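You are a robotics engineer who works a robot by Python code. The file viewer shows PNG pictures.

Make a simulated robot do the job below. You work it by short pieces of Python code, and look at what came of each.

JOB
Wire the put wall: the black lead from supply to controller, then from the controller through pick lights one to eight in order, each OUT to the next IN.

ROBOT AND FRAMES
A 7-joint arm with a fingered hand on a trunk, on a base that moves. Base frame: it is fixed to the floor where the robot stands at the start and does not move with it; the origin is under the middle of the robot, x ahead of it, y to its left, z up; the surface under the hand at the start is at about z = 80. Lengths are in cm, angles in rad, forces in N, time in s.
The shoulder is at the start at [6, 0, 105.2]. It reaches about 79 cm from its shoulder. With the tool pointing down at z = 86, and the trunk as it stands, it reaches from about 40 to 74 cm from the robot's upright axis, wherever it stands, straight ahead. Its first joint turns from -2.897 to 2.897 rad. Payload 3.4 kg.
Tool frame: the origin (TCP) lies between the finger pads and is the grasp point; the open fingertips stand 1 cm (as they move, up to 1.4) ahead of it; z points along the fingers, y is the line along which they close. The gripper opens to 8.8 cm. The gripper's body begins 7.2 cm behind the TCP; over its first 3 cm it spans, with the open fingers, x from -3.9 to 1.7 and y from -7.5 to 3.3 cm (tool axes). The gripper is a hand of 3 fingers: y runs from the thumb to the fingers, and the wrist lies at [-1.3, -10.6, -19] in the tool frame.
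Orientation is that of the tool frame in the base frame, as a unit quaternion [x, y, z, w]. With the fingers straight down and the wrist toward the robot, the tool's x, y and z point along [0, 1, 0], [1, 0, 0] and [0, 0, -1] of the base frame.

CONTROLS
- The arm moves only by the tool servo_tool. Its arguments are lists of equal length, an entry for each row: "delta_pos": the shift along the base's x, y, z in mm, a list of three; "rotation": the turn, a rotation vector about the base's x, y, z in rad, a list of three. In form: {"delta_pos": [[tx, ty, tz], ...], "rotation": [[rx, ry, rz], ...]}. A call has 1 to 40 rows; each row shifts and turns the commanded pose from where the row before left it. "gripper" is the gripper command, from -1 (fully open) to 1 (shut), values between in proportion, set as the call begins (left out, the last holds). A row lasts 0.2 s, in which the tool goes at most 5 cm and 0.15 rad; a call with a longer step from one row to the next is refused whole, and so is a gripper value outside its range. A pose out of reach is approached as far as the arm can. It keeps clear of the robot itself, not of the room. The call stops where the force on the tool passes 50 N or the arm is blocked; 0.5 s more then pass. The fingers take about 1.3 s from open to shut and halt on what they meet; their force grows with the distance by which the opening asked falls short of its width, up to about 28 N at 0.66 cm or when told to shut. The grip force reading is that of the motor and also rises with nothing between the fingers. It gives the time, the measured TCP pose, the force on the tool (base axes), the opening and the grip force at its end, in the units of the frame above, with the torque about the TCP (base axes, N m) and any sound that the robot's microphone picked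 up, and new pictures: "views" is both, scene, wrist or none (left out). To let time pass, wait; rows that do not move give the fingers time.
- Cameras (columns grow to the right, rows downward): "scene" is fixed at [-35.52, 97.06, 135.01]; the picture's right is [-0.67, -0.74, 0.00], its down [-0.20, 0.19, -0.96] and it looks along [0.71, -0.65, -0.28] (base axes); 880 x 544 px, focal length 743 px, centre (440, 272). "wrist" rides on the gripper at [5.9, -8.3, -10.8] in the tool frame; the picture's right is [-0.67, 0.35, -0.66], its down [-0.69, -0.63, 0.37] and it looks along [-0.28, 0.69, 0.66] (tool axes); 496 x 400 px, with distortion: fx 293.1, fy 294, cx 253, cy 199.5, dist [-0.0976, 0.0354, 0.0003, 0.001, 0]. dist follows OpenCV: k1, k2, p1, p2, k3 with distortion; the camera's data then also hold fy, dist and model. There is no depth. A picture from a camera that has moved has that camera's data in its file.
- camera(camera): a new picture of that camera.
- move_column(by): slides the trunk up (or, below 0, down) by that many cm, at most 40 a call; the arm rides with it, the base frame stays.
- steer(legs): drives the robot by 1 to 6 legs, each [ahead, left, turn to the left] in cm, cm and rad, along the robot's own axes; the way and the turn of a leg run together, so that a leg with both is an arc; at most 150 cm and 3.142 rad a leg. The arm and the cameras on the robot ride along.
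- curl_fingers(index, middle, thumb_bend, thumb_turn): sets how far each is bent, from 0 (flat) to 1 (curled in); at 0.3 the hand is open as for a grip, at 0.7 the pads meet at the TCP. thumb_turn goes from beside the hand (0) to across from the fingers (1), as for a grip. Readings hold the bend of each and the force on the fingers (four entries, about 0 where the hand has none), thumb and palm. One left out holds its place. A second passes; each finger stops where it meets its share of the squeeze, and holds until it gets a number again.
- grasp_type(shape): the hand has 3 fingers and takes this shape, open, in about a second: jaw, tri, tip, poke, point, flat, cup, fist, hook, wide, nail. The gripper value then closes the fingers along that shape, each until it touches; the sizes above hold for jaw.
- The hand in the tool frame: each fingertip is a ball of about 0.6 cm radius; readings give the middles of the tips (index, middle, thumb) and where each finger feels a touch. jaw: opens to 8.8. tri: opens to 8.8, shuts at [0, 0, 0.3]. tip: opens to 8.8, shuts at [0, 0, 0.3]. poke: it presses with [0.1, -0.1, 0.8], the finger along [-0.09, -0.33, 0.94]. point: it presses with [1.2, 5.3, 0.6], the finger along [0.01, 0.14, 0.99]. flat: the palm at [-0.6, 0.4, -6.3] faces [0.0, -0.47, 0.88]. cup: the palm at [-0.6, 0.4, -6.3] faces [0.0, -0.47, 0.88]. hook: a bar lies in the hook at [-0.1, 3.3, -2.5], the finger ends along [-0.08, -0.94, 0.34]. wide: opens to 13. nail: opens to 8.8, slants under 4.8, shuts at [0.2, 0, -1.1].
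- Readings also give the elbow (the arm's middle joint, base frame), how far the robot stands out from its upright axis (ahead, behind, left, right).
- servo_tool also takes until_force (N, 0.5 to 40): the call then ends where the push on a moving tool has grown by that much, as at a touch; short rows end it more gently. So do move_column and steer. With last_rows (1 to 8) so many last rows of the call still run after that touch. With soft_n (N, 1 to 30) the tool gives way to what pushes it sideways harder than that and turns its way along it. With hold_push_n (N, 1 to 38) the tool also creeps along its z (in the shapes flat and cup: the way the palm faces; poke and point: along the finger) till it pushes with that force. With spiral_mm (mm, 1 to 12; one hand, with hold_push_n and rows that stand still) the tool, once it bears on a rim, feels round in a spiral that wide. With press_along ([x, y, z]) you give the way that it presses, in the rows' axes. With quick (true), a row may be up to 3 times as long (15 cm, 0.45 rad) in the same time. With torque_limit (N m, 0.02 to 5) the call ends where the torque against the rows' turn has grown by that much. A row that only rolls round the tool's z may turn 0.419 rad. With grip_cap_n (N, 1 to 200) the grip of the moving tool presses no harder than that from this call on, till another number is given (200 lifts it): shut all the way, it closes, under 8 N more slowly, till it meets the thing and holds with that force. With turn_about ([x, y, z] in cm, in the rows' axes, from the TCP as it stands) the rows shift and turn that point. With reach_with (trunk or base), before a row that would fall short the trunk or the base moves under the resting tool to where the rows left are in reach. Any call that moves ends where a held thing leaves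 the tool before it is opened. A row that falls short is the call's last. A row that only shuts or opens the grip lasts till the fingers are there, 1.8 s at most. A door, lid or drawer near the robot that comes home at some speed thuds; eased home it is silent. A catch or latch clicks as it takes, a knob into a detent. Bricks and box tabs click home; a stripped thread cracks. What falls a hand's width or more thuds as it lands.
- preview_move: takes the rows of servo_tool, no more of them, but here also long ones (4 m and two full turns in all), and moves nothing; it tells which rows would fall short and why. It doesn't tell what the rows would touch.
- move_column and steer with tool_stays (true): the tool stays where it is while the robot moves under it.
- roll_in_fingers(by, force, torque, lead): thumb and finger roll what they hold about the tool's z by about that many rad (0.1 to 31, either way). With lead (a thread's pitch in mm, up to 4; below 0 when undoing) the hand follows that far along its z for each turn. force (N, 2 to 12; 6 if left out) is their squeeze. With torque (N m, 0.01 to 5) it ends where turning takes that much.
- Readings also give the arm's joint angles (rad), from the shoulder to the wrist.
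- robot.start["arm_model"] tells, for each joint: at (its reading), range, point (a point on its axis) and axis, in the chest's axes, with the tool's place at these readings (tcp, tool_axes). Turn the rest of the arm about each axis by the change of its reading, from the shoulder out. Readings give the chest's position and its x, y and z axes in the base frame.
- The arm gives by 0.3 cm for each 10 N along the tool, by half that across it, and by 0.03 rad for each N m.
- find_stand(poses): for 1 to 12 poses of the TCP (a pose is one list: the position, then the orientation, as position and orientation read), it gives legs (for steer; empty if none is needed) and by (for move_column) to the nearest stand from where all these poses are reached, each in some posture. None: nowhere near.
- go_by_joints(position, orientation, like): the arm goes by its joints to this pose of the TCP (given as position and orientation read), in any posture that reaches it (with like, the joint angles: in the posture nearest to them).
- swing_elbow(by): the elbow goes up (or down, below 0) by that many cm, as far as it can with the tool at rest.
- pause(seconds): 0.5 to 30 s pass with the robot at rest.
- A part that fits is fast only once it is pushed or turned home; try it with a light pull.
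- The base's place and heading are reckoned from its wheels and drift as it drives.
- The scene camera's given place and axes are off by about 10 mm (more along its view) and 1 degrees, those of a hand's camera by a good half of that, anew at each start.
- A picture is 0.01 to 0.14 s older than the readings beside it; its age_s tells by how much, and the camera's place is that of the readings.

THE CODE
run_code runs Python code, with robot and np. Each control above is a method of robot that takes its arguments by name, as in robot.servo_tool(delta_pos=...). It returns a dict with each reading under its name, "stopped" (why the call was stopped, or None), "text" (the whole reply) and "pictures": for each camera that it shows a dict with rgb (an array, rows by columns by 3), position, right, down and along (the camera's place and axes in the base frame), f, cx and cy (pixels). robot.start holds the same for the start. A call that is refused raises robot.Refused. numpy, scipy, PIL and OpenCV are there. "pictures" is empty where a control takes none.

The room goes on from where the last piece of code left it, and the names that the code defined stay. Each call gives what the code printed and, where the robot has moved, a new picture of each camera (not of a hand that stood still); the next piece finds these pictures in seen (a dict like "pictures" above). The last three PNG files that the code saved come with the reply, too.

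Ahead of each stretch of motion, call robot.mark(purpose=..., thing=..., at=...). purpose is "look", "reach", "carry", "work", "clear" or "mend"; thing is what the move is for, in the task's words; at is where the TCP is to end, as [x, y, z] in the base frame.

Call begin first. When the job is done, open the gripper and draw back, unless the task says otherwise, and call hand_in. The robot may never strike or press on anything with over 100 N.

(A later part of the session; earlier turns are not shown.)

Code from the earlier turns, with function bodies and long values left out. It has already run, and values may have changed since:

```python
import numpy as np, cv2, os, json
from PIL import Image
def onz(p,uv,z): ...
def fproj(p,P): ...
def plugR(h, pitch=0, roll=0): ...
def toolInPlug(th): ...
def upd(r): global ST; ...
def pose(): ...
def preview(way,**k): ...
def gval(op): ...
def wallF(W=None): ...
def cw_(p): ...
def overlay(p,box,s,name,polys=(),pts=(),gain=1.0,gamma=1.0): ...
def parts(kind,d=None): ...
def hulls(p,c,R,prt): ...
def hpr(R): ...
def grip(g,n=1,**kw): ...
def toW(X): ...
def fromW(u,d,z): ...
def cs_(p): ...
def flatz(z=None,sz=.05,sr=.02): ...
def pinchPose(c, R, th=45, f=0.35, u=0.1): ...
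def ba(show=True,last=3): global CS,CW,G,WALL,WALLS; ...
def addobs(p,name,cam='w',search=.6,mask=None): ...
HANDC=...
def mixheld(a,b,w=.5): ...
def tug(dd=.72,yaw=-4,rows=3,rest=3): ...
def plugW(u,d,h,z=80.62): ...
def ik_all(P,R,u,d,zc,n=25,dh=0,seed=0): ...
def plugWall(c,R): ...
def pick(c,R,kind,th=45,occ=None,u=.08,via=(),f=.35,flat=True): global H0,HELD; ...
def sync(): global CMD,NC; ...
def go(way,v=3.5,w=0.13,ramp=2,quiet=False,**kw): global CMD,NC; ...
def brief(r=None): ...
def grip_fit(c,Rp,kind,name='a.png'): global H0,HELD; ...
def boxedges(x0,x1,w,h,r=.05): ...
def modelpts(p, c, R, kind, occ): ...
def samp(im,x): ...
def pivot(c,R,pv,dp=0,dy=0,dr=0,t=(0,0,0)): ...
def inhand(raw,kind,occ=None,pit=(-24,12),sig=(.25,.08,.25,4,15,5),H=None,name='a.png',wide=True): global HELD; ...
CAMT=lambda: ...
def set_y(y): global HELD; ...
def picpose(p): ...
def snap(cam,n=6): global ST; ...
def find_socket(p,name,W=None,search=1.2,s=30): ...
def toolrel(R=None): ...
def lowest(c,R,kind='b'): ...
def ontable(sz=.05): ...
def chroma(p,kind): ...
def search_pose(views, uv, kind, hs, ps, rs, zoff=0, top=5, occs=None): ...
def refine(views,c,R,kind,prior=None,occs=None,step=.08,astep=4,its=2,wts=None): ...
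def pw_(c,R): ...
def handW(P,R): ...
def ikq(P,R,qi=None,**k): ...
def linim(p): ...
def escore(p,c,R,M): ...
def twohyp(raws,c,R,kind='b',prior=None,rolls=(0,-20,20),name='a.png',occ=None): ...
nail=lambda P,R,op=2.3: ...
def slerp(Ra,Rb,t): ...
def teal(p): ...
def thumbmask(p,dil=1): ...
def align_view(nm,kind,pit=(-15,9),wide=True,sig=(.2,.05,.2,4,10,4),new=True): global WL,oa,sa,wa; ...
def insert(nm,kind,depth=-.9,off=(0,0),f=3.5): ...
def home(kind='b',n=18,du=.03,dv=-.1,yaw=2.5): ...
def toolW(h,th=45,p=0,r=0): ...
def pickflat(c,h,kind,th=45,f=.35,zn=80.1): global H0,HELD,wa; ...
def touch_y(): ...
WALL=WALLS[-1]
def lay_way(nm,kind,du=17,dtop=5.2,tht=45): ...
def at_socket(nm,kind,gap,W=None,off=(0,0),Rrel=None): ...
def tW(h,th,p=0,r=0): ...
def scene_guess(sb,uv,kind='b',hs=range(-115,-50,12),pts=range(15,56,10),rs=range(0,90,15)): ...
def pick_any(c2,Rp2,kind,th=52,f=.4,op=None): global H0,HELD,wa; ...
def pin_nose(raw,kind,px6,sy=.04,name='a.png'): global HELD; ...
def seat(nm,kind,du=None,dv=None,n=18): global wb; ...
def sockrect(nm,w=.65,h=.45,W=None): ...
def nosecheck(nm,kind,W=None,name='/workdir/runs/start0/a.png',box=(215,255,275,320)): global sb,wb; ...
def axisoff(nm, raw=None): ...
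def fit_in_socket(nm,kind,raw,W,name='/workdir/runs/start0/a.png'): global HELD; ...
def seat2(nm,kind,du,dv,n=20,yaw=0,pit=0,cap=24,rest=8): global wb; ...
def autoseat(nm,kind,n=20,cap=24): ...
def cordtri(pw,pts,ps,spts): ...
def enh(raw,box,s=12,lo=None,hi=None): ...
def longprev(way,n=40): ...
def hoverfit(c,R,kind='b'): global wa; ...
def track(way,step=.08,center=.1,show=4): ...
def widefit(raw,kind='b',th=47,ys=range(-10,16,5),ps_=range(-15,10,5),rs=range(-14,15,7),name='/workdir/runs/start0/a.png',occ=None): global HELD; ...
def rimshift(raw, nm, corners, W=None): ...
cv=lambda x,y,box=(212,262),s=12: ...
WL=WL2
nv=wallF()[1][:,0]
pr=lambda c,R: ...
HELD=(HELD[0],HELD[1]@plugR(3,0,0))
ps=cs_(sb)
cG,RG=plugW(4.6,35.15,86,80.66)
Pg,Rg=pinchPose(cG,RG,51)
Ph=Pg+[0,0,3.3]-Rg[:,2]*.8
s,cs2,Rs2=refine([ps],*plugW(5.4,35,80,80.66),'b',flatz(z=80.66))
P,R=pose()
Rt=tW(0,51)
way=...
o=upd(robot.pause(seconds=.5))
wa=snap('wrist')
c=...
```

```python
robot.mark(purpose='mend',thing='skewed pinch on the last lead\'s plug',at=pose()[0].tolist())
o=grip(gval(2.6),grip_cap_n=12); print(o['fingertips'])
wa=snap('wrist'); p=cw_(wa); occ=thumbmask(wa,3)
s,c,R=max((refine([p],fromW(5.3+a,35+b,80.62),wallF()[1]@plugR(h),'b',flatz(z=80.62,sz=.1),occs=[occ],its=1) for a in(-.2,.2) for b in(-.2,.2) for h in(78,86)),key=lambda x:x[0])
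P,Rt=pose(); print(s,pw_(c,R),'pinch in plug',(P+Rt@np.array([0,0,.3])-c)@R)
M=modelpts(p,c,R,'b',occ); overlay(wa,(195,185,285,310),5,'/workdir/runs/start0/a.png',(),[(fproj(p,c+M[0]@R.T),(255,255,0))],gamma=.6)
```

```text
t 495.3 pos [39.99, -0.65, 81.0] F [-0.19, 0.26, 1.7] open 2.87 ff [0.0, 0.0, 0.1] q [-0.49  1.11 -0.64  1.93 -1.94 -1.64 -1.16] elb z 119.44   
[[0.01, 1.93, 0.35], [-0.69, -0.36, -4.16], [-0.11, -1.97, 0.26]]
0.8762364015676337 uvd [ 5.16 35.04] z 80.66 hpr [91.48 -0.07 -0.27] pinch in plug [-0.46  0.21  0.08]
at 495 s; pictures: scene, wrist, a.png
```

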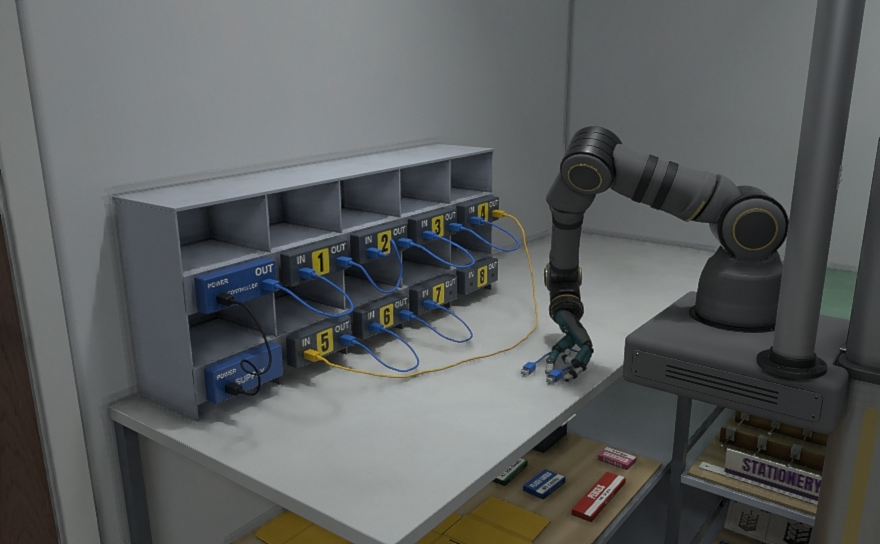

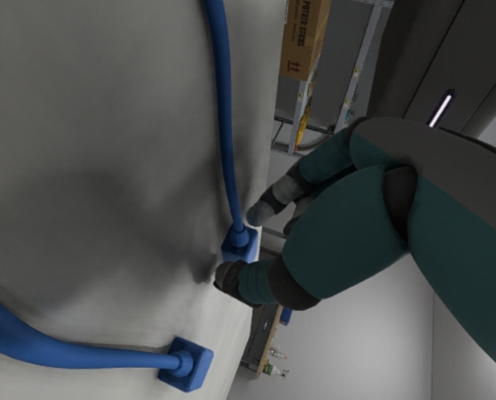

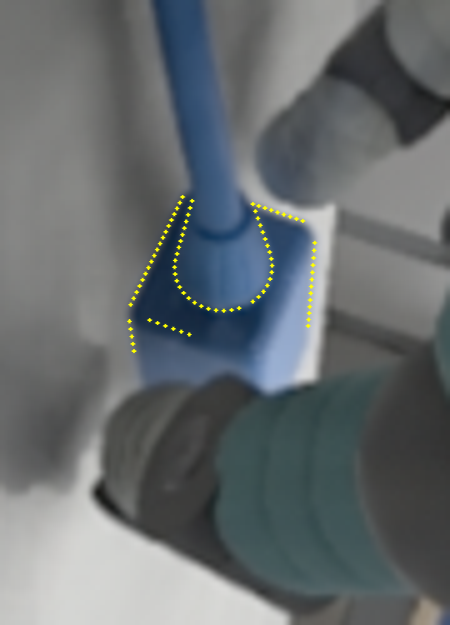

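```python
sync(); P,Rt=pose()
Rp=wallF()[1]@plugR(89); Pg,Rg=pinchPose(c,Rp,51,f=.42); Pg+=Rp[:,1]*.1; Pg[2]=P[2]+.12; print((Pg-P)@Rp)
o=go([(Pg,Rg)],v=.5,w=.07,ramp=1)
o=grip(1,grip_cap_n=12); print(o['fingertips'])
wa=snap('wrist')
if touch_y() is not None: c,Q=widefit(wa,th=51,ys=range(-10,11,5),ps_=range(-10,11,5),rs=range(-14,15,7))
```

```text
[ 0.03 -0.12  0.12]
t 496.4 pos [40.02, -0.42, 81.06] F [0.4, -0.3, 0.5] open 2.88 ff [0.0, 0.1, 0.1] q [-0.5   1.14 -0.64  1.84 -2.03 -1.66 -1.18] elb z 118.65   
   err [-0.   -0.04  0.01] [-0.03  0.15  0.01]
t 498.2 pos [40.03, -0.42, 81.08] F [-0.04, 0.24, 0.3] open 1.25 ff [10.3, 0.1, 10.6] q [-0.5   1.13 -0.64  1.84 -2.03 -1.66 -1.17] elb z 118.65   [[0.12, 0.73, 0.28], None, [-0.02, -0.91, 0.13]]
[[0.19, 1.09, 0.22], [-0.73, -0.25, -4.6], [0.04, -1.29, 0.16]]
0.701 uvd [ 5.42 34.94] z 80.73 hpr [90.67 -2.2  -5.85] rel45 [ 1.9   3.82 -5.7 ] index [-0.42  1.19  0.12] thumb [-0.45 -1.19  0.03]
0.701 uvd [ 5.41 34.95] z 80.73 hpr [90.39 -2.22 -5.55] rel45 [ 1.62  3.81 -5.42] index [-0.45  1.18  0.11] thumb [-0.46 -1.2   0.04]
0.699 uvd [ 5.38 34.96] z 80.72 hpr [90.4  -2.12 -5.29] rel45 [ 1.63  3.91 -5.16] index [-0.47  1.17  0.11] thumb [-0.48 -1.22  0.05]
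0.698 uvd [ 5.42 34.94] z 80.73 hpr [90.54 -2.18 -5.97] rel45 [ 1.77  3.85 -5.83] index [-0.43  1.19  0.12] thumb [-0.45 -1.19  0.02]
at 498 s; pictures: scene, wrist, a.png
```

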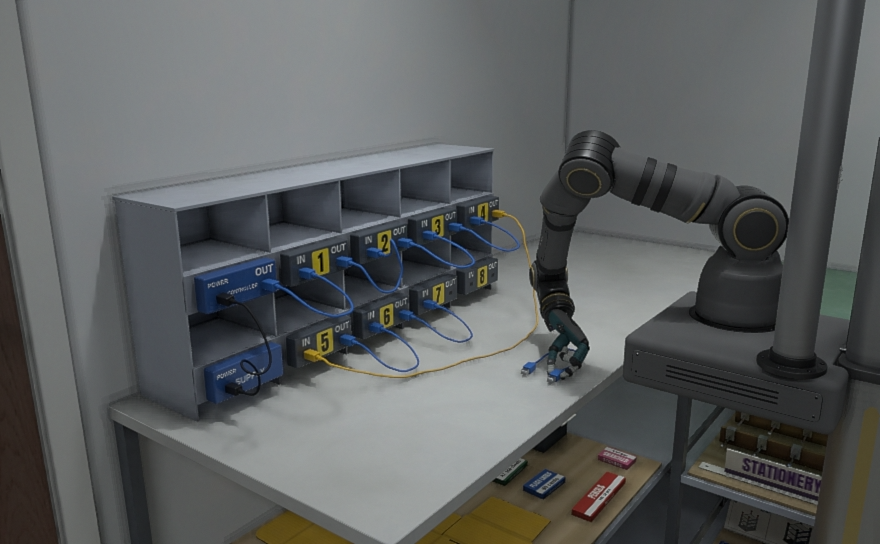

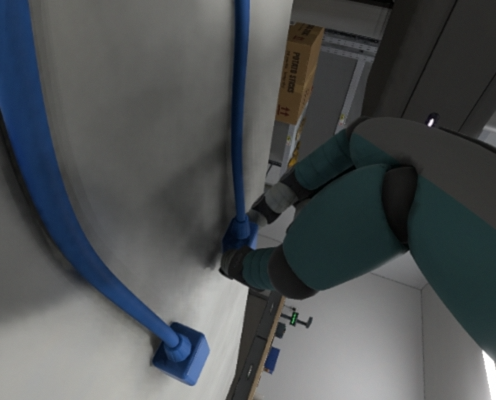

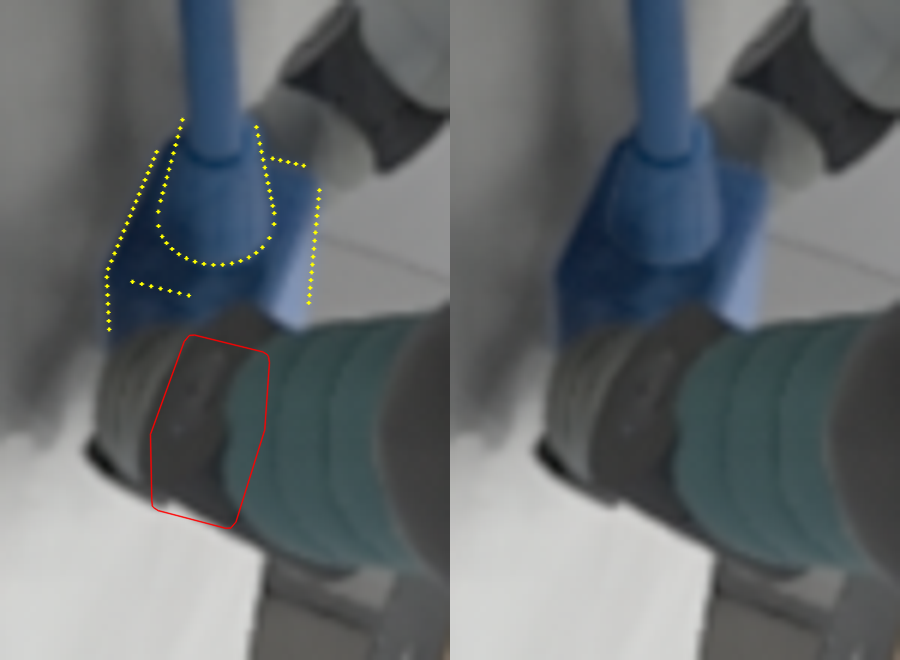

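```python
P,R=pose(); Rt=tW(0,51)
way=[(P+[0,0,5],R),(fromW(7.5,32,98),tW(68,51)),(fromW(13,26,111.5),tW(30,51)),(fromW(21,22,115.5),tW(4,51)),(fromW(26,21,114),Rt),(fromW(26.5,21,108),Rt),(fromW(26,21,94),Rt),(fromW(23,18,87),Rt),(fromW(21,11,85.7),tW(0,47))]
robot.mark(purpose='carry',thing='blue lead, plug to 7 OUT',at=at_socket('7O','b',1.9)[0].tolist())
o=go(way,v=3.5,w=.13,ramp=5.2,grip_cap_n=15); print(o['fingertips'])
if touch_y() is not None:
    wa=snap('wrist'); sb=snap('scene',3); set_y(touch_y())
    oa=addobs(wa,'w7Oa',search=.8,mask=HANDC); ba(last=1)
    c,Q=inhand(wa,'b',occ=thumbmask(wa,3),pit=(-12,3),wide=True,sig=(.2,.05,.2,4,12,5),name='/workdir/runs/start0/a.png')
    overlay(sb,(440,200,640,380),5,'/workdir/runs/start0/b.png',gamma=.7)
```

```text
t 504.8 pos [66.81, -10.63, 85.56] F [-0.1, 0.6, 0.4] open 1.16 ff [13.5, 0.0, 13.6] q [-0.21  1.02 -0.69  1.77 -1.18 -1.29 -0.33] elb z 121.29   [[0.11, 0.62, 0.27], None, [0.14, -0.86, 0.21]]
   err [ 0.15 -0.08 -0.14] [-0.18 -0.28  0.19]
[[0.12, 0.99, 0.29], [-0.73, -0.16, -4.9], [0.17, -1.35, 0.22]]
w7Oa 7O 3tr 3bl 3br
CW [-0.01  0.71  0.35] [-0.2   0.43 -0.22] WALL [ 73.39  12.18 100.26] 11.39
  w7Oa 4 mean [-0.02 -2.19] chi 0.86
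inhand 0.67 [-0.02  0.   -0.03 -1.13 -1.42  3.17] alt pitch [-1.62 -1.45 -1.59] | rel wall hpr [ 0.68  0.03 -2.9 ] tip uvd [ 21.29 -15.01   8.01] pinch in plug [-0.22  0.    0.11]
at 505 s; pictures: scene, wrist, a.png, b.png
```

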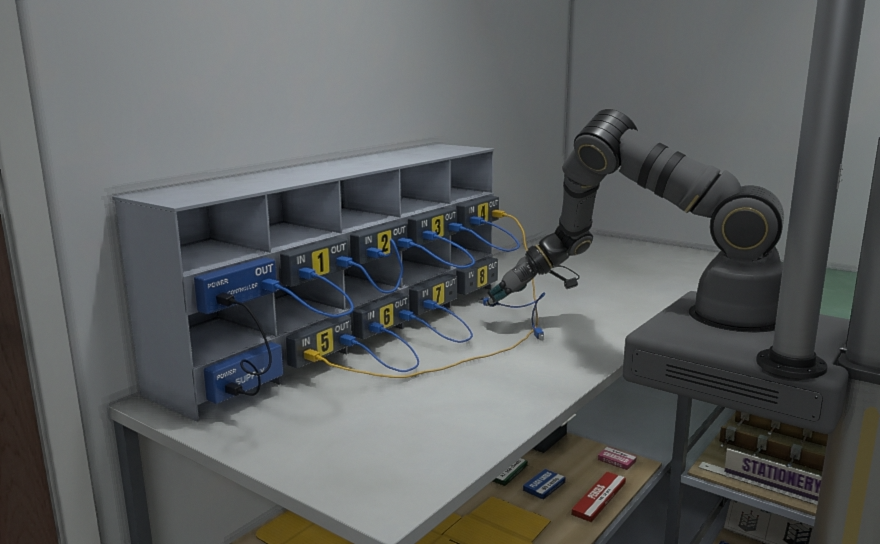

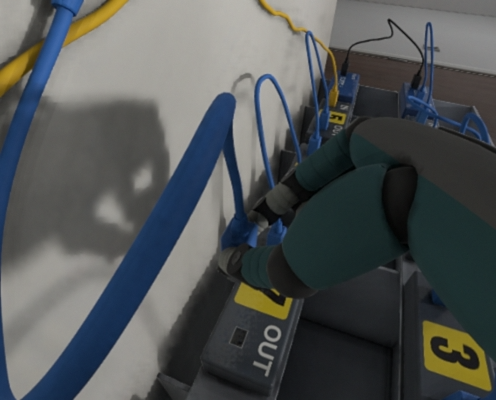

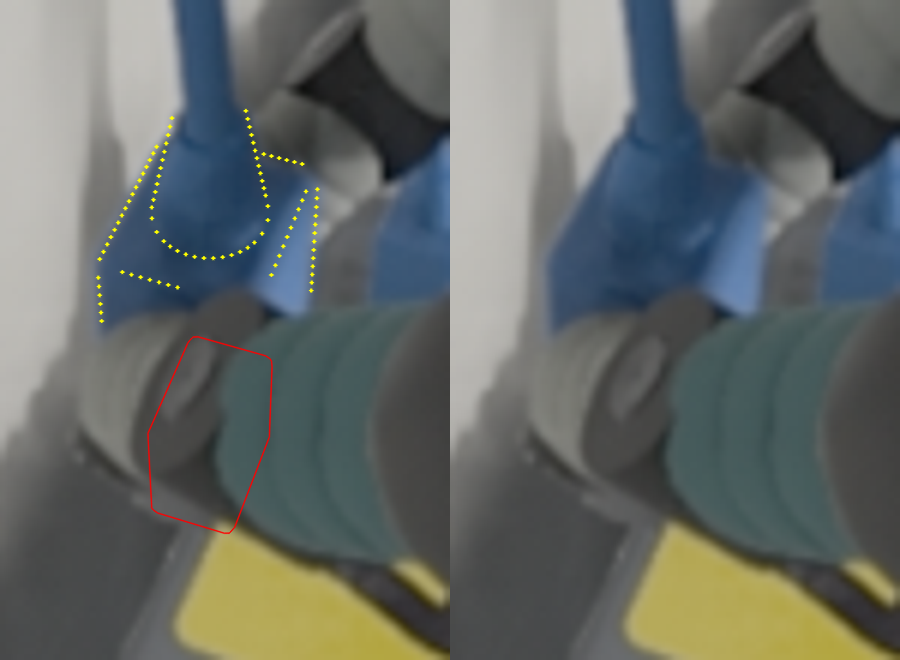

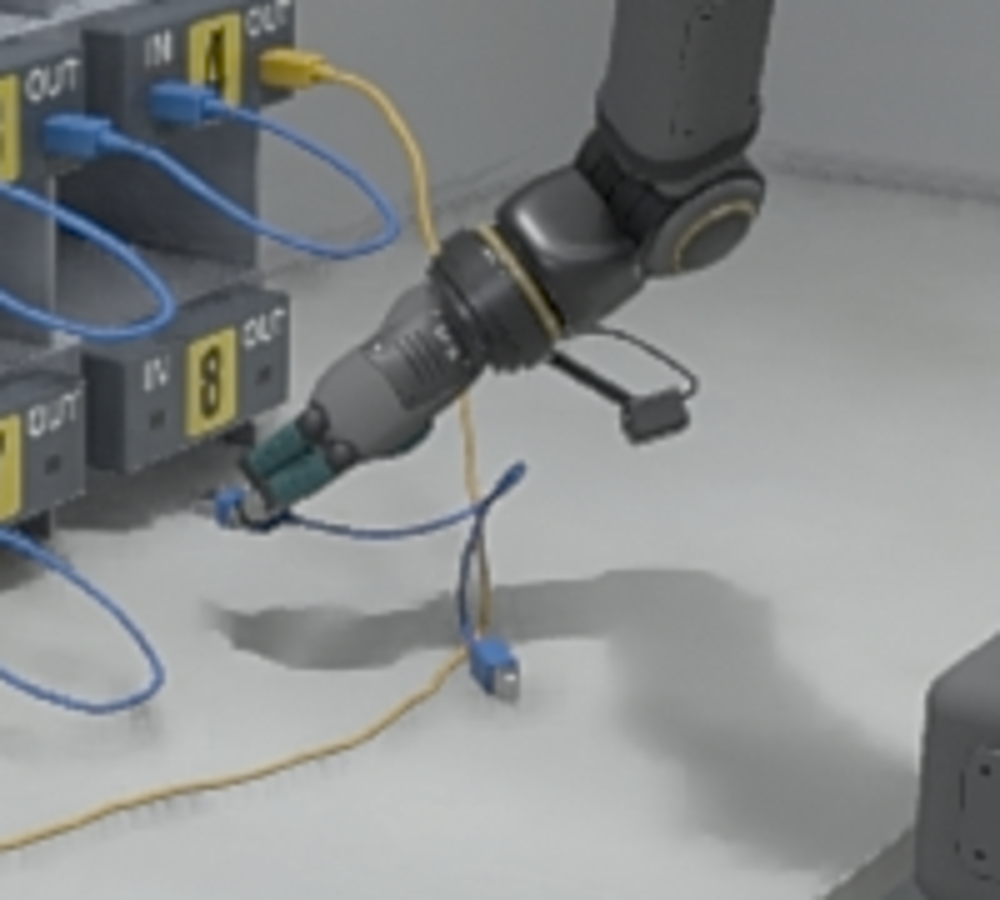

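```python
Rt=tW(0,50)
way=[(fromW(21.5,18.5,88),Rt),(fromW(24,21,100),Rt),(fromW(28,22.5,108.5),Rt),(fromW(36,23,109),Rt)]
o=preview(way,v=3,ramp=4)
if 'every row' in o['text']:
    robot.mark(purpose='mend',thing='uncurl the blue lead for 7 OUT',at=way[-1][0].tolist())
    o=go(way,v=3,ramp=4); print(o['fingertips'])
    sb=snap('scene',2); overlay(sb,(480,150,680,370),4.5,'/workdir/runs/start0/b.png',gamma=.7)
```

```text
17 rows; every row is in reach
fingertips at the last pose, as now bent (base frame): [[57.8, -26.6, 108.8], [54.7, -28.4, 112.8], [58.2, -28.8, 108.9]]
t 508.7 pos [57.95, -27.79, 108.91] F [-0.2, 0.6, -0.2] open 1.15 ff [13.7, 0.0, 13.7] q [-0.07  0.48 -1.13  1.83 -1.76 -1.68 -0.13] elb z 132.44   [[0.16, 0.79, 0.33], None, [0.06, -0.8, 0.24]]
   err [ 0.   -0.14 -0.09] [-0.37  0.03 -0.29]
[[0.21, 1.06, 0.27], [-0.73, -0.16, -4.9], [0.11, -1.22, 0.17]]
at 509 s; pictures: scene, wrist, b.png
```

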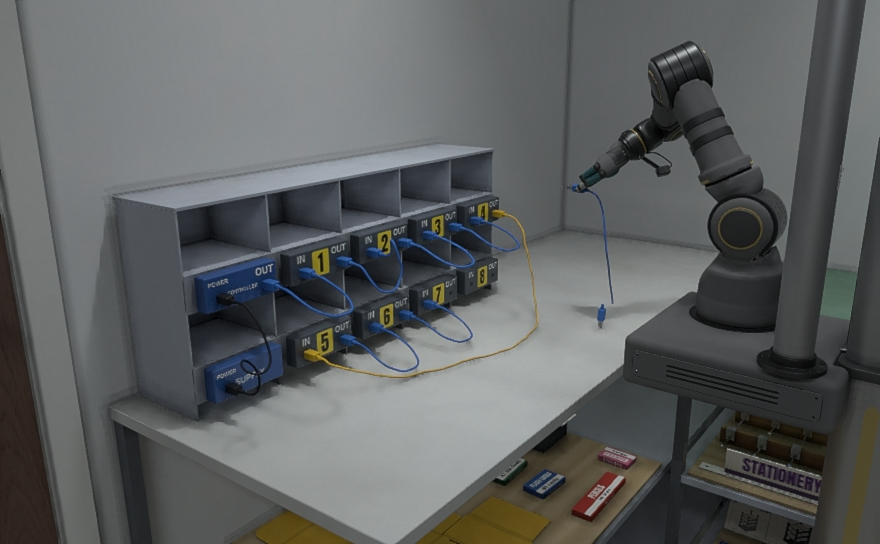

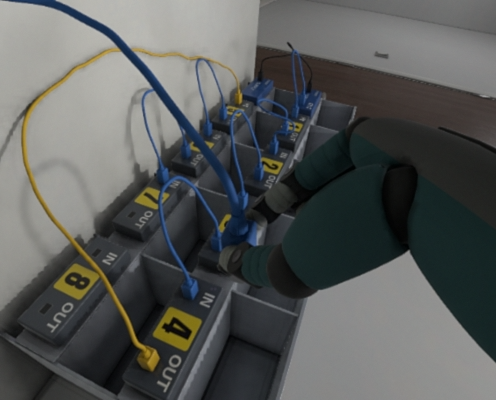

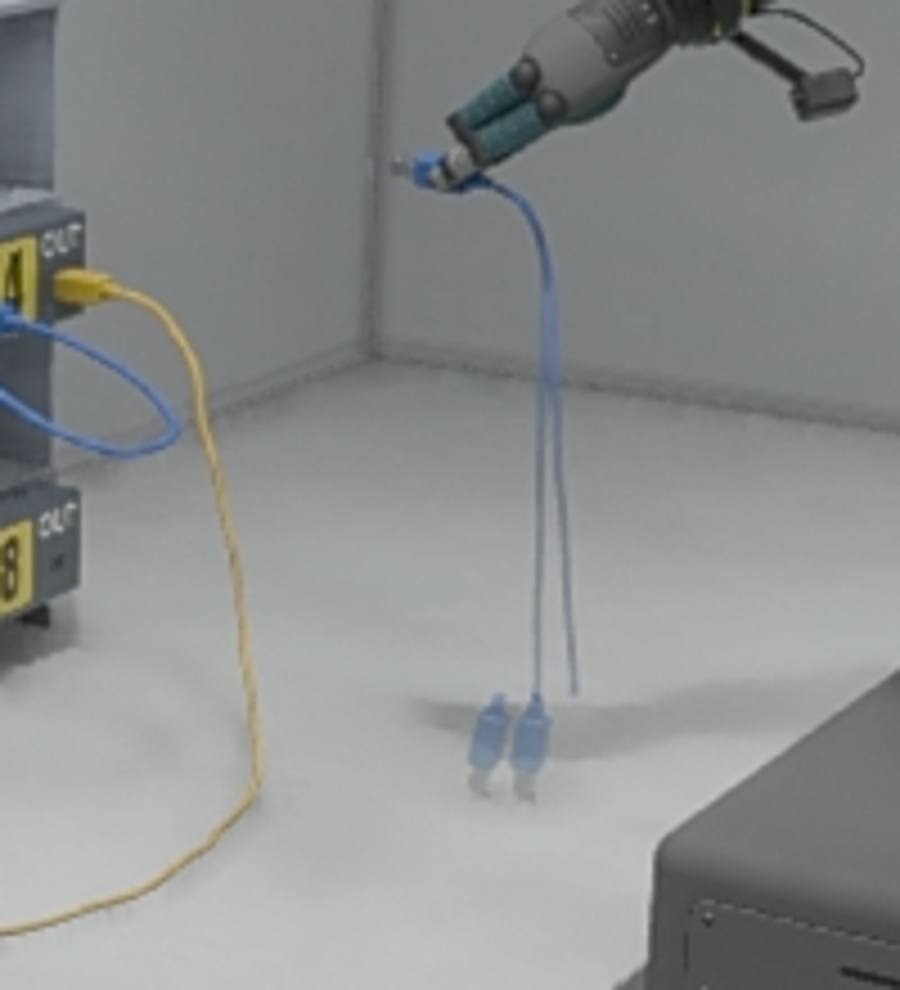

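```python
Rt=tW(0,49)
way=[(fromW(33,21,109.2),Rt),(fromW(31,20.5,104.5),Rt),(fromW(23,19.5,94),Rt),(fromW(19,17,87.2),Rt),(fromW(21,11,85.7),tW(0,44))]
robot.mark(purpose='carry',thing='blue lead, plug to 7 OUT',at=at_socket('7O','b',1.9)[0].tolist())
o=go(way,v=2.8,ramp=4); print(o['fingertips'])
if touch_y() is not None:
    wa=snap('wrist'); sb=snap('scene',3); set_y(touch_y())
    c,Q=inhand(wa,'b',occ=thumbmask(wa,3),pit=(-12,3),wide=True,sig=(.2,.05,.2,4,12,5),name='/workdir/runs/start0/a.png'); print(hpr(toolInPlug(45)@HELD[1]))
    overlay(sb,(440,200,640,380),5,'/workdir/runs/start0/b.png',gamma=.7)
```

```text
t 512.9 pos [66.87, -10.5, 85.66] F [1.2, 0.3, 0.5] open 1.15 ff [13.6, 0.0, 13.5] q [-0.2   1.01 -0.68  1.74 -1.24 -1.27 -0.26] elb z 121.96   [[0.12, 0.85, 0.32], None, [0.19, -0.83, 0.23]]
   err [ 0.12  0.08 -0.04] [-0.06 -0.42  0.21]
[[0.21, 1.06, 0.27], [-0.73, -0.16, -4.9], [0.21, -1.18, 0.22]]
inhand 0.74 [-0.09  0.02 -0.03 -3.05 -3.22  1.62] alt pitch [-3.35 -2.29 -2.18] | rel wall hpr [-1.86 -0.44 -1.26] tip uvd [ 21.08 -14.93   7.95] pinch in plug [-0.31 -0.01  0.18]
[-1.98 -1.07 -1.1 ]
at 513 s; pictures: scene, wrist, a.png, b.png
```

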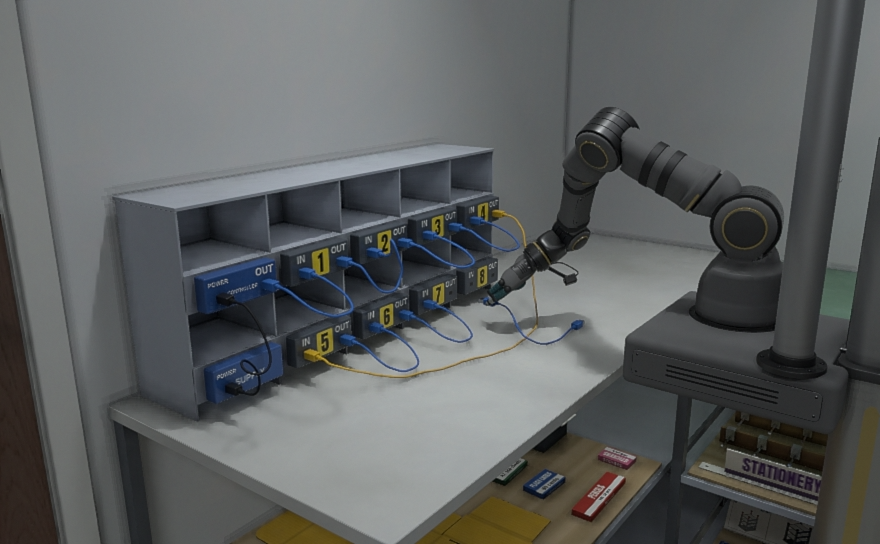

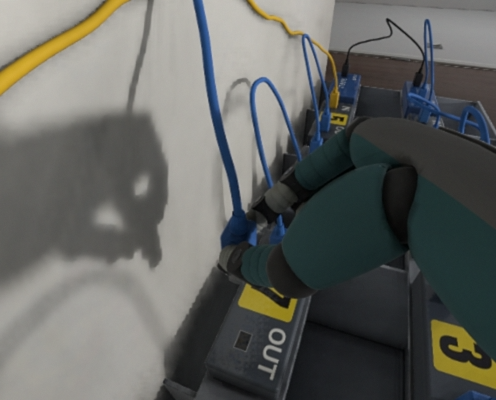

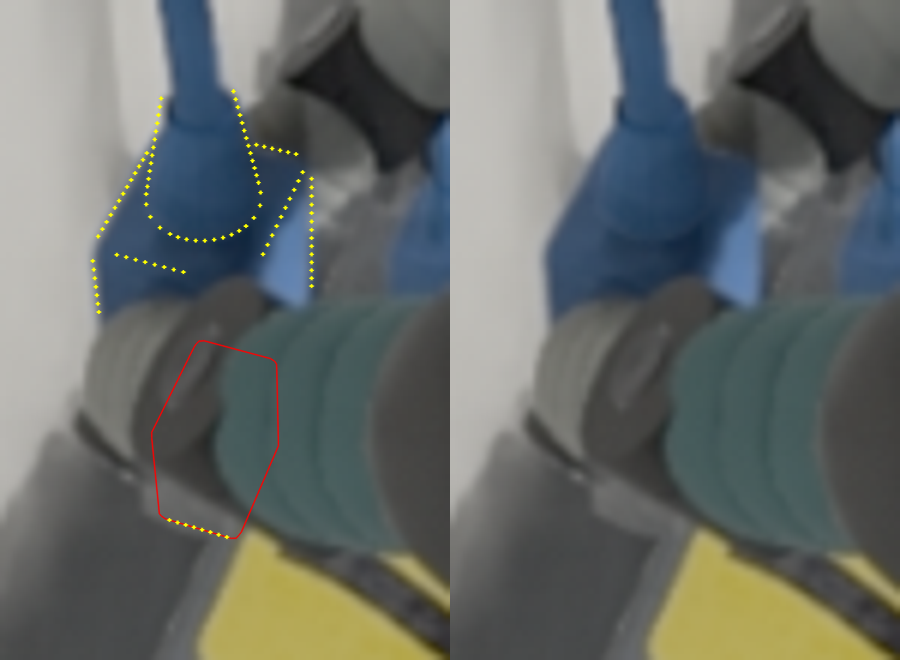

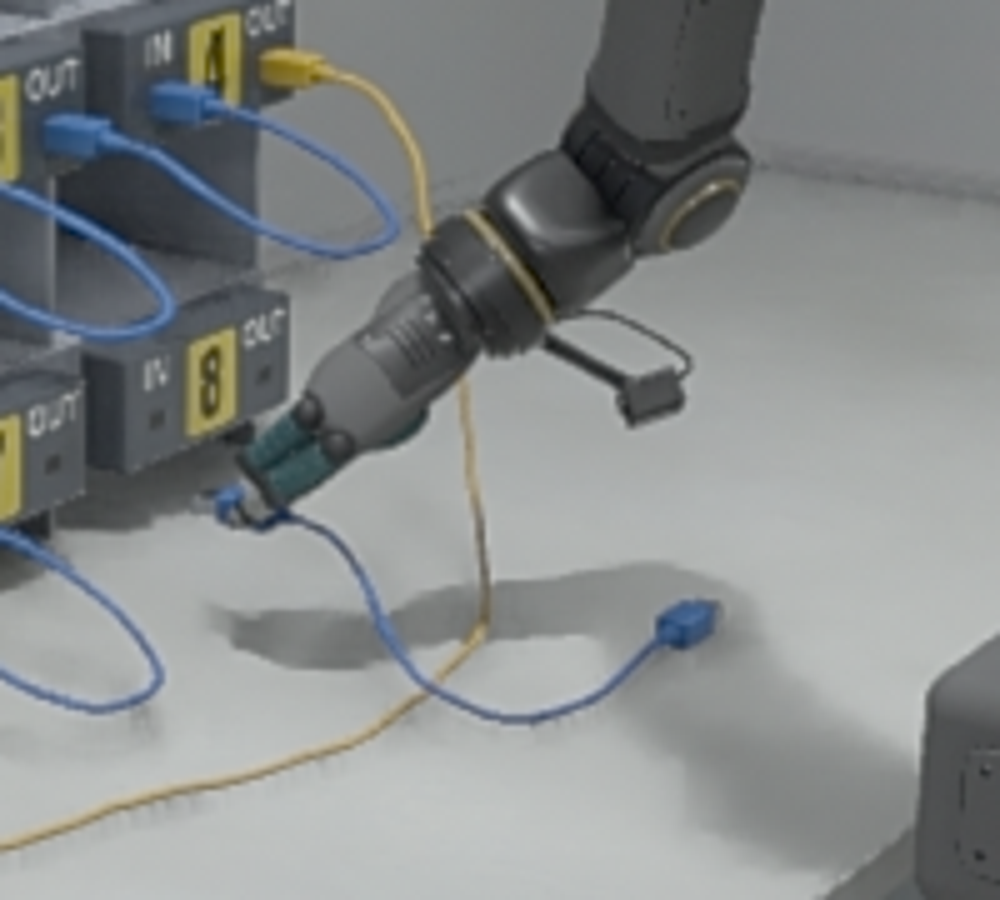

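```python
P,R=pose(); Pf,Rf=at_socket('7O','b',1.9); handW(Pf,Rf)
o=go([(Pf-nv*1.5,Rf),(Pf,Rf)],v=1.5,ramp=2); print(o['fingertips'])
def precheck(nm,box=(218,265,273,315)):
    p=cw_(wa); P,Rt=pose(); c,Q=P+Rt@HELD[0],Rt@HELD[1]
    a=overlay(wa,box,12,None,[(fproj(p,sockrect(nm,.69,.5,WL)),(0,255,0)),(hulls(p,c,Q,parts('b'))[1][0],(255,0,0))],gamma=.6)
    Image.fromarray(np.concatenate([a,enh(wa,box,12,25,110)],1)).save('/workdir/runs/start0/b.png')
if touch_y() is not None:
    set_y(touch_y()); align_view('7O','b',pit=(-6,6),sig=(.15,.05,.15,2.5,5,4)); precheck('7O')
```

```text
{'index': [19.2, 4.7, 85.5], 'thumb': [23.8, 4.6, 85.4], 'knuckle': [18.8, 9.1, 90.0], 'palm': [23.8, 9.6, 92.1], 'flange': [28.4, 13.0, 96.1], 'wrist': [32.8, 16.7, 100.0], 'cam': [31.6, 16.6, 89.8], 'thumbbase': [26.3, 7.5, 88.4]}
t 514.6 pos [72.91, -10.01, 85.71] F [-1.0, -0.5, -1.1] open 1.15 ff [13.6, 0.0, 13.6] q [-0.11  1.17 -0.67  1.37 -1.27 -1.27 -0.06] elb z 117.66   [[0.1, 0.76, 0.31], None, [0.19, -0.76, 0.24]]
   err [ 0.05 -0.12  0.05] [-0.05 -0.05 -0.06]
[[0.21, 1.06, 0.27], [-0.73, -0.16, -4.9], [0.21, -1.18, 0.22]]
w7O 
CW [-0.01  0.71  0.35] [-0.2   0.43 -0.22] WALL [ 73.38  12.18 100.26] 11.39
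  w7Oa 4 mean [-0.02 -2.18] chi 0.86
inhand 0.61 [-0.02 -0.01 -0.05 -0.88  1.41  1.44] alt pitch [ 1.55 -0.49  2.68] | rel wall hpr [-1.18  1.46  1.4 ] tip uvd [ 21.69 -15.27   1.93] pinch in plug [-0.28  0.    0.23]
at 515 s; pictures: scene, wrist, a.png, b.png
```

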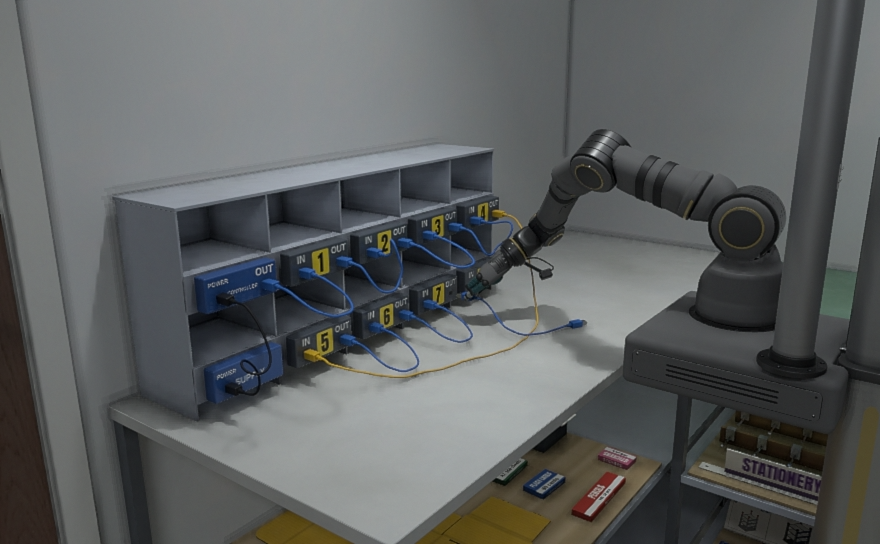

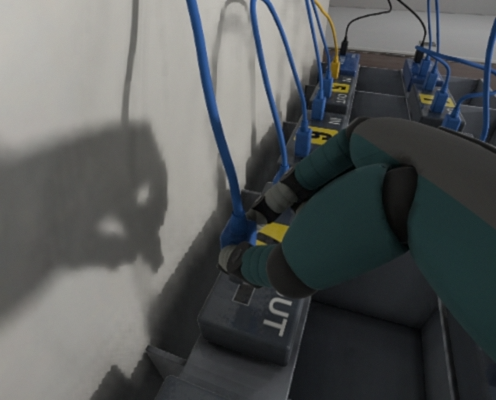

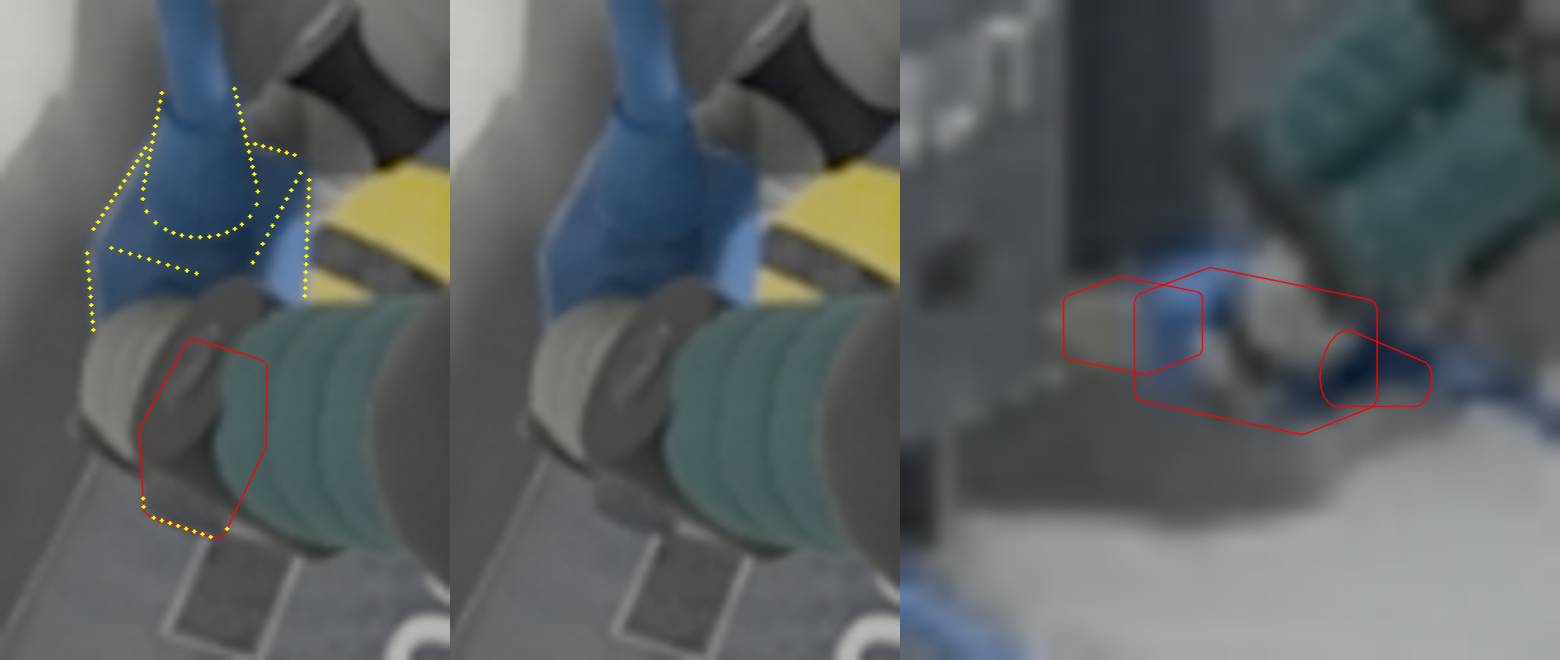

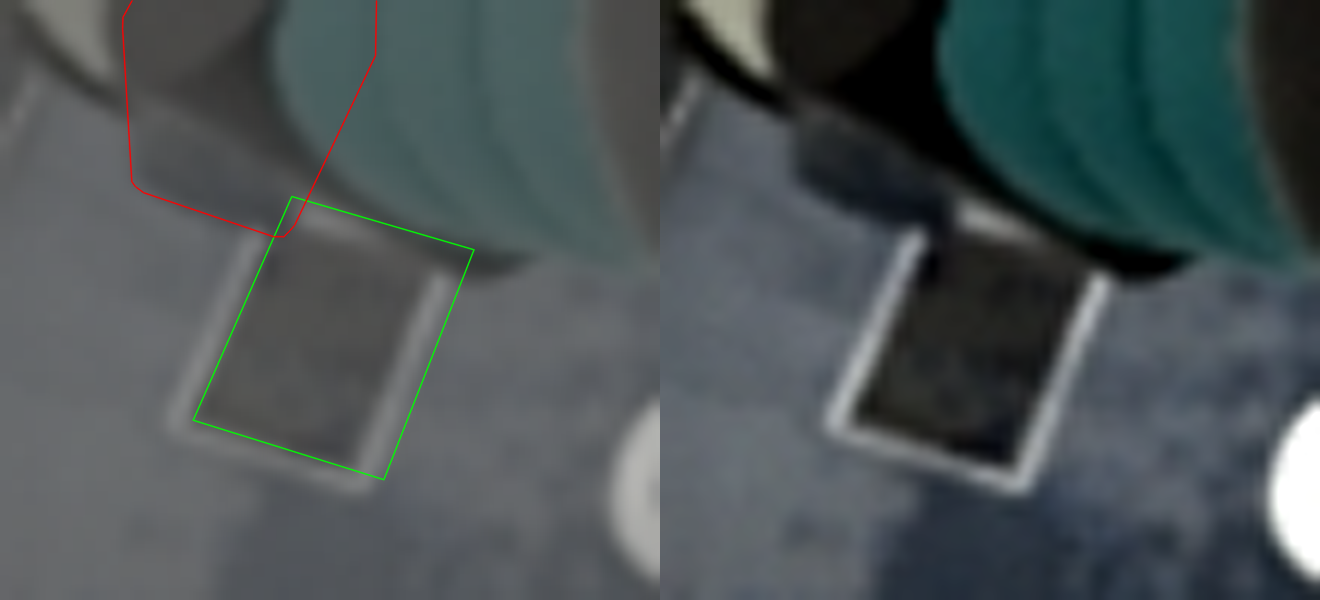

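```python
bx=(218,265)
WL=rimshift(wa,'7O',[None,cv(172,428,bx),cv(363,487,bx),None],WALL)
c,Q=pin_nose(wa,'b',(185,523.5),name=None)
o=insert('7O','b',off=(0.02,0.0)); print(o['fingertips']); nosecheck('7O','b')
```

```text
rim shift u,v,d [ 0.07 -0.08 -0.01] res [ 0.2 -0.1  0.   0.1]
pinned 0.60 hpr [-0.91  1.25  1.21] tip [ 21.69 -15.25   1.94] res [-0.18  0.17]
t 516.7 pos [75.31, -9.48, 85.66] F [0.8, 0.3, -0.9] open 1.17 ff [13.8, 0.0, 13.7] q [-0.09  1.23 -0.67  1.23 -1.28 -1.24 -0.  ] elb z 116.53 STOP stopped in row 7: the force on the tool changed by as much as was aske  [[0.05, 0.84, 0.33], None, [0.29, -0.8, 0.17]]
   err [-0.36 -0.1   0.05] [-0.16 -0.05  0.28]
tip [ 21.6  -15.03  -0.54] F [-0.14 -0.9  -0.84]
[[0.12, 1.01, 0.3], [-0.73, -0.16, -4.9], [0.21, -1.18, 0.22]]
tip [ 21.48 -15.07  -0.5 ] hpr [ 0.2  -0.02 -0.24]
at 517 s; pictures: scene, wrist, a.png
```

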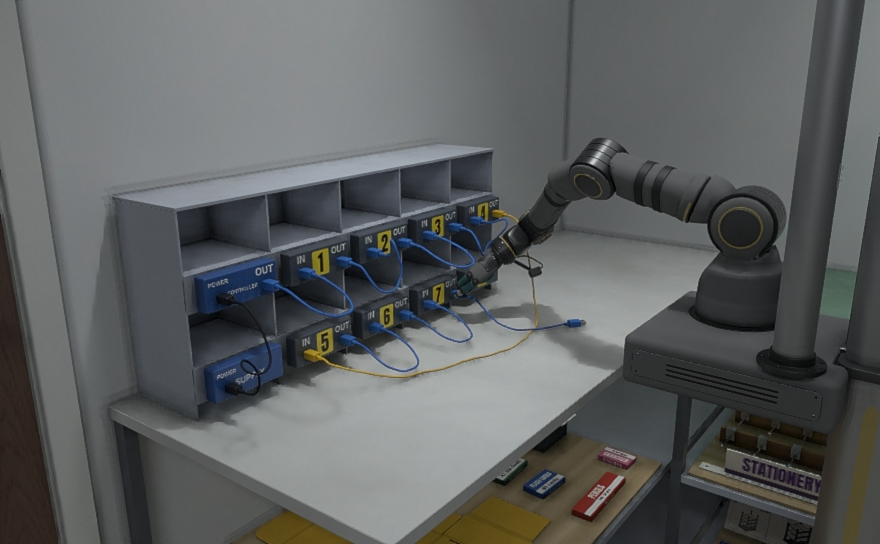

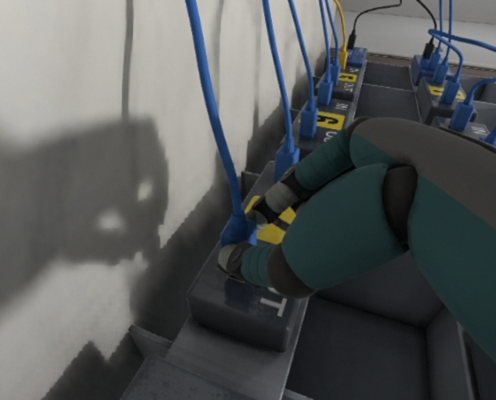

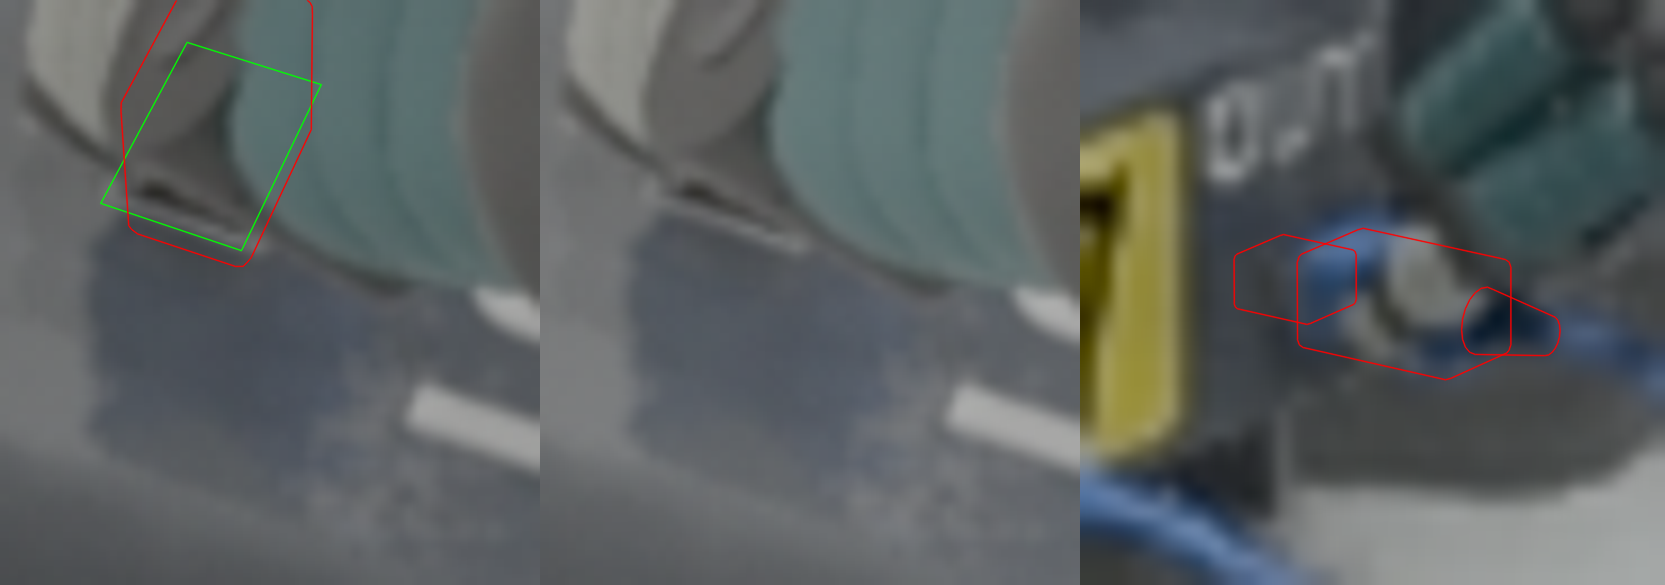

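```python
ok=seat2('7O','b',.02,-.05,20,yaw=2,cap=23)
print(ok)
```

```text
t 519.2 pos [76.25, -9.19, 85.73] F [-14.39, -1.89, -0.06] open 1.03 ff [24.8, 0.0, 24.2] q [-0.04  1.29 -0.67  1.08 -1.32 -1.27  0.07] elb z 114.52  HEARD snap [[0.06, 0.85, 0.28], None, [0.4, -0.83, 0.24]]
tip [ 21.38 -14.99  -1.51] F [-0.99 -0.06 14.48] end 19.573819318604965
t 520.5 pos [75.99, -9.27, 85.79] F [3.64, 1.13, -1.13] open 0.92 ff [21.4, 0.0, 21.4] q [-0.07  1.25 -0.66  1.18 -1.29 -1.24  0.02] elb z 115.9   [[0.12, 0.86, 0.32], None, [0.22, -0.79, 0.21]]
pull [-0.39 -1.13 -3.79]
True
at 521 s; pictures: scene, wrist
```

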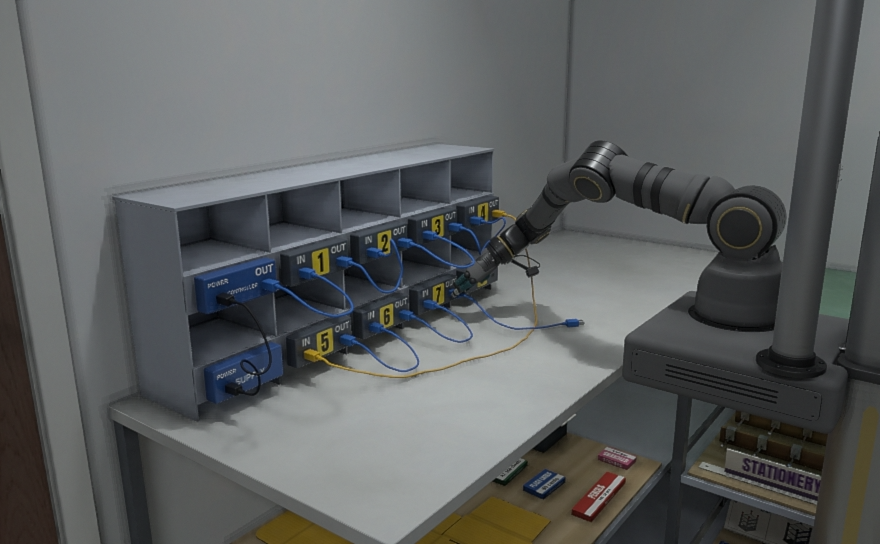

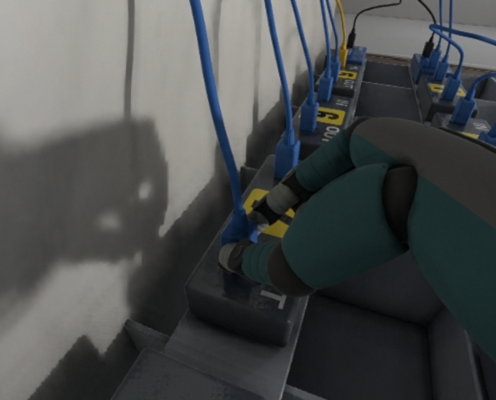

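```python
sa=snap('scene',8)
c0=onz(cs_(sa),np.array([575,323.]),80.66); print(toW(c0))
cand=search_pose([cs_(sa)],(575,323),'b',range(-160,-95,5),[0],[0,90],top=8)
res=[refine([cs_(sa)],c,R,'b',flatz(z=80.66)) for s,c,R in cand]
res.sort(key=lambda a:-a[0])
for s,c,R in res: print(round(s,3),pw_(c,R))
s,cG,RG=res[0]
M=modelpts(cs_(sa),cG,RG,'b',None)
a=overlay(sa,(550,308,600,338),14,None,(),[(fproj(cs_(sa),cG+M[0]@RG.T),(255,255,0))]); b=overlay(sa,(550,308,600,338),14,None)
Image.fromarray(np.concatenate([a,b],1)).save('/workdir/runs/start0/a.png')
overlay(sa,(420,190,620,380),5,'/workdir/runs/start0/b.png',gamma=.8)
P,R=pose(); print(toW(P)); handW(P,R)
```

```text
[31.35 25.67 80.66]
0.935 uvd [31.19 24.95] z 80.66 hpr [-134.95    0.      0.05]
0.935 uvd [31.23 24.94] z 80.66 hpr [-135.87    0.03   -0.01]
0.928 uvd [31.15 24.91] z 80.67 hpr [-136.94   -0.25    0.04]
0.925 uvd [31.17 24.9 ] z 80.66 hpr [-136.42   -0.04    0.13]
0.923 uvd [31.15 25.13] z 80.67 hpr [-127.82    0.59    0.15]
0.923 uvd [31.16 25.12] z 80.66 hpr [-127.05    0.62    0.05]
0.692 uvd [31.26 25.26] z 80.68 hpr [ -37.59    0.01 -179.31]
0.685 uvd [31.27 25.25] z 80.67 hpr [ -35.8     0.25 -179.34]
[21.54  1.68 85.79]
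{'index': [19.2, 1.6, 85.6], 'thumb': [23.8, 1.3, 85.6], 'knuckle': [18.8, 6.1, 90.0], 'palm': [23.8, 6.5, 92.1], 'flange': [28.4, 9.9, 96.2], 'wrist': [32.8, 13.6, 100.1], 'cam': [31.8, 13.3, 89.9], 'thumbbase': [26.3, 4.3, 88.6]}
at 521 s; pictures: a.png, b.png
```

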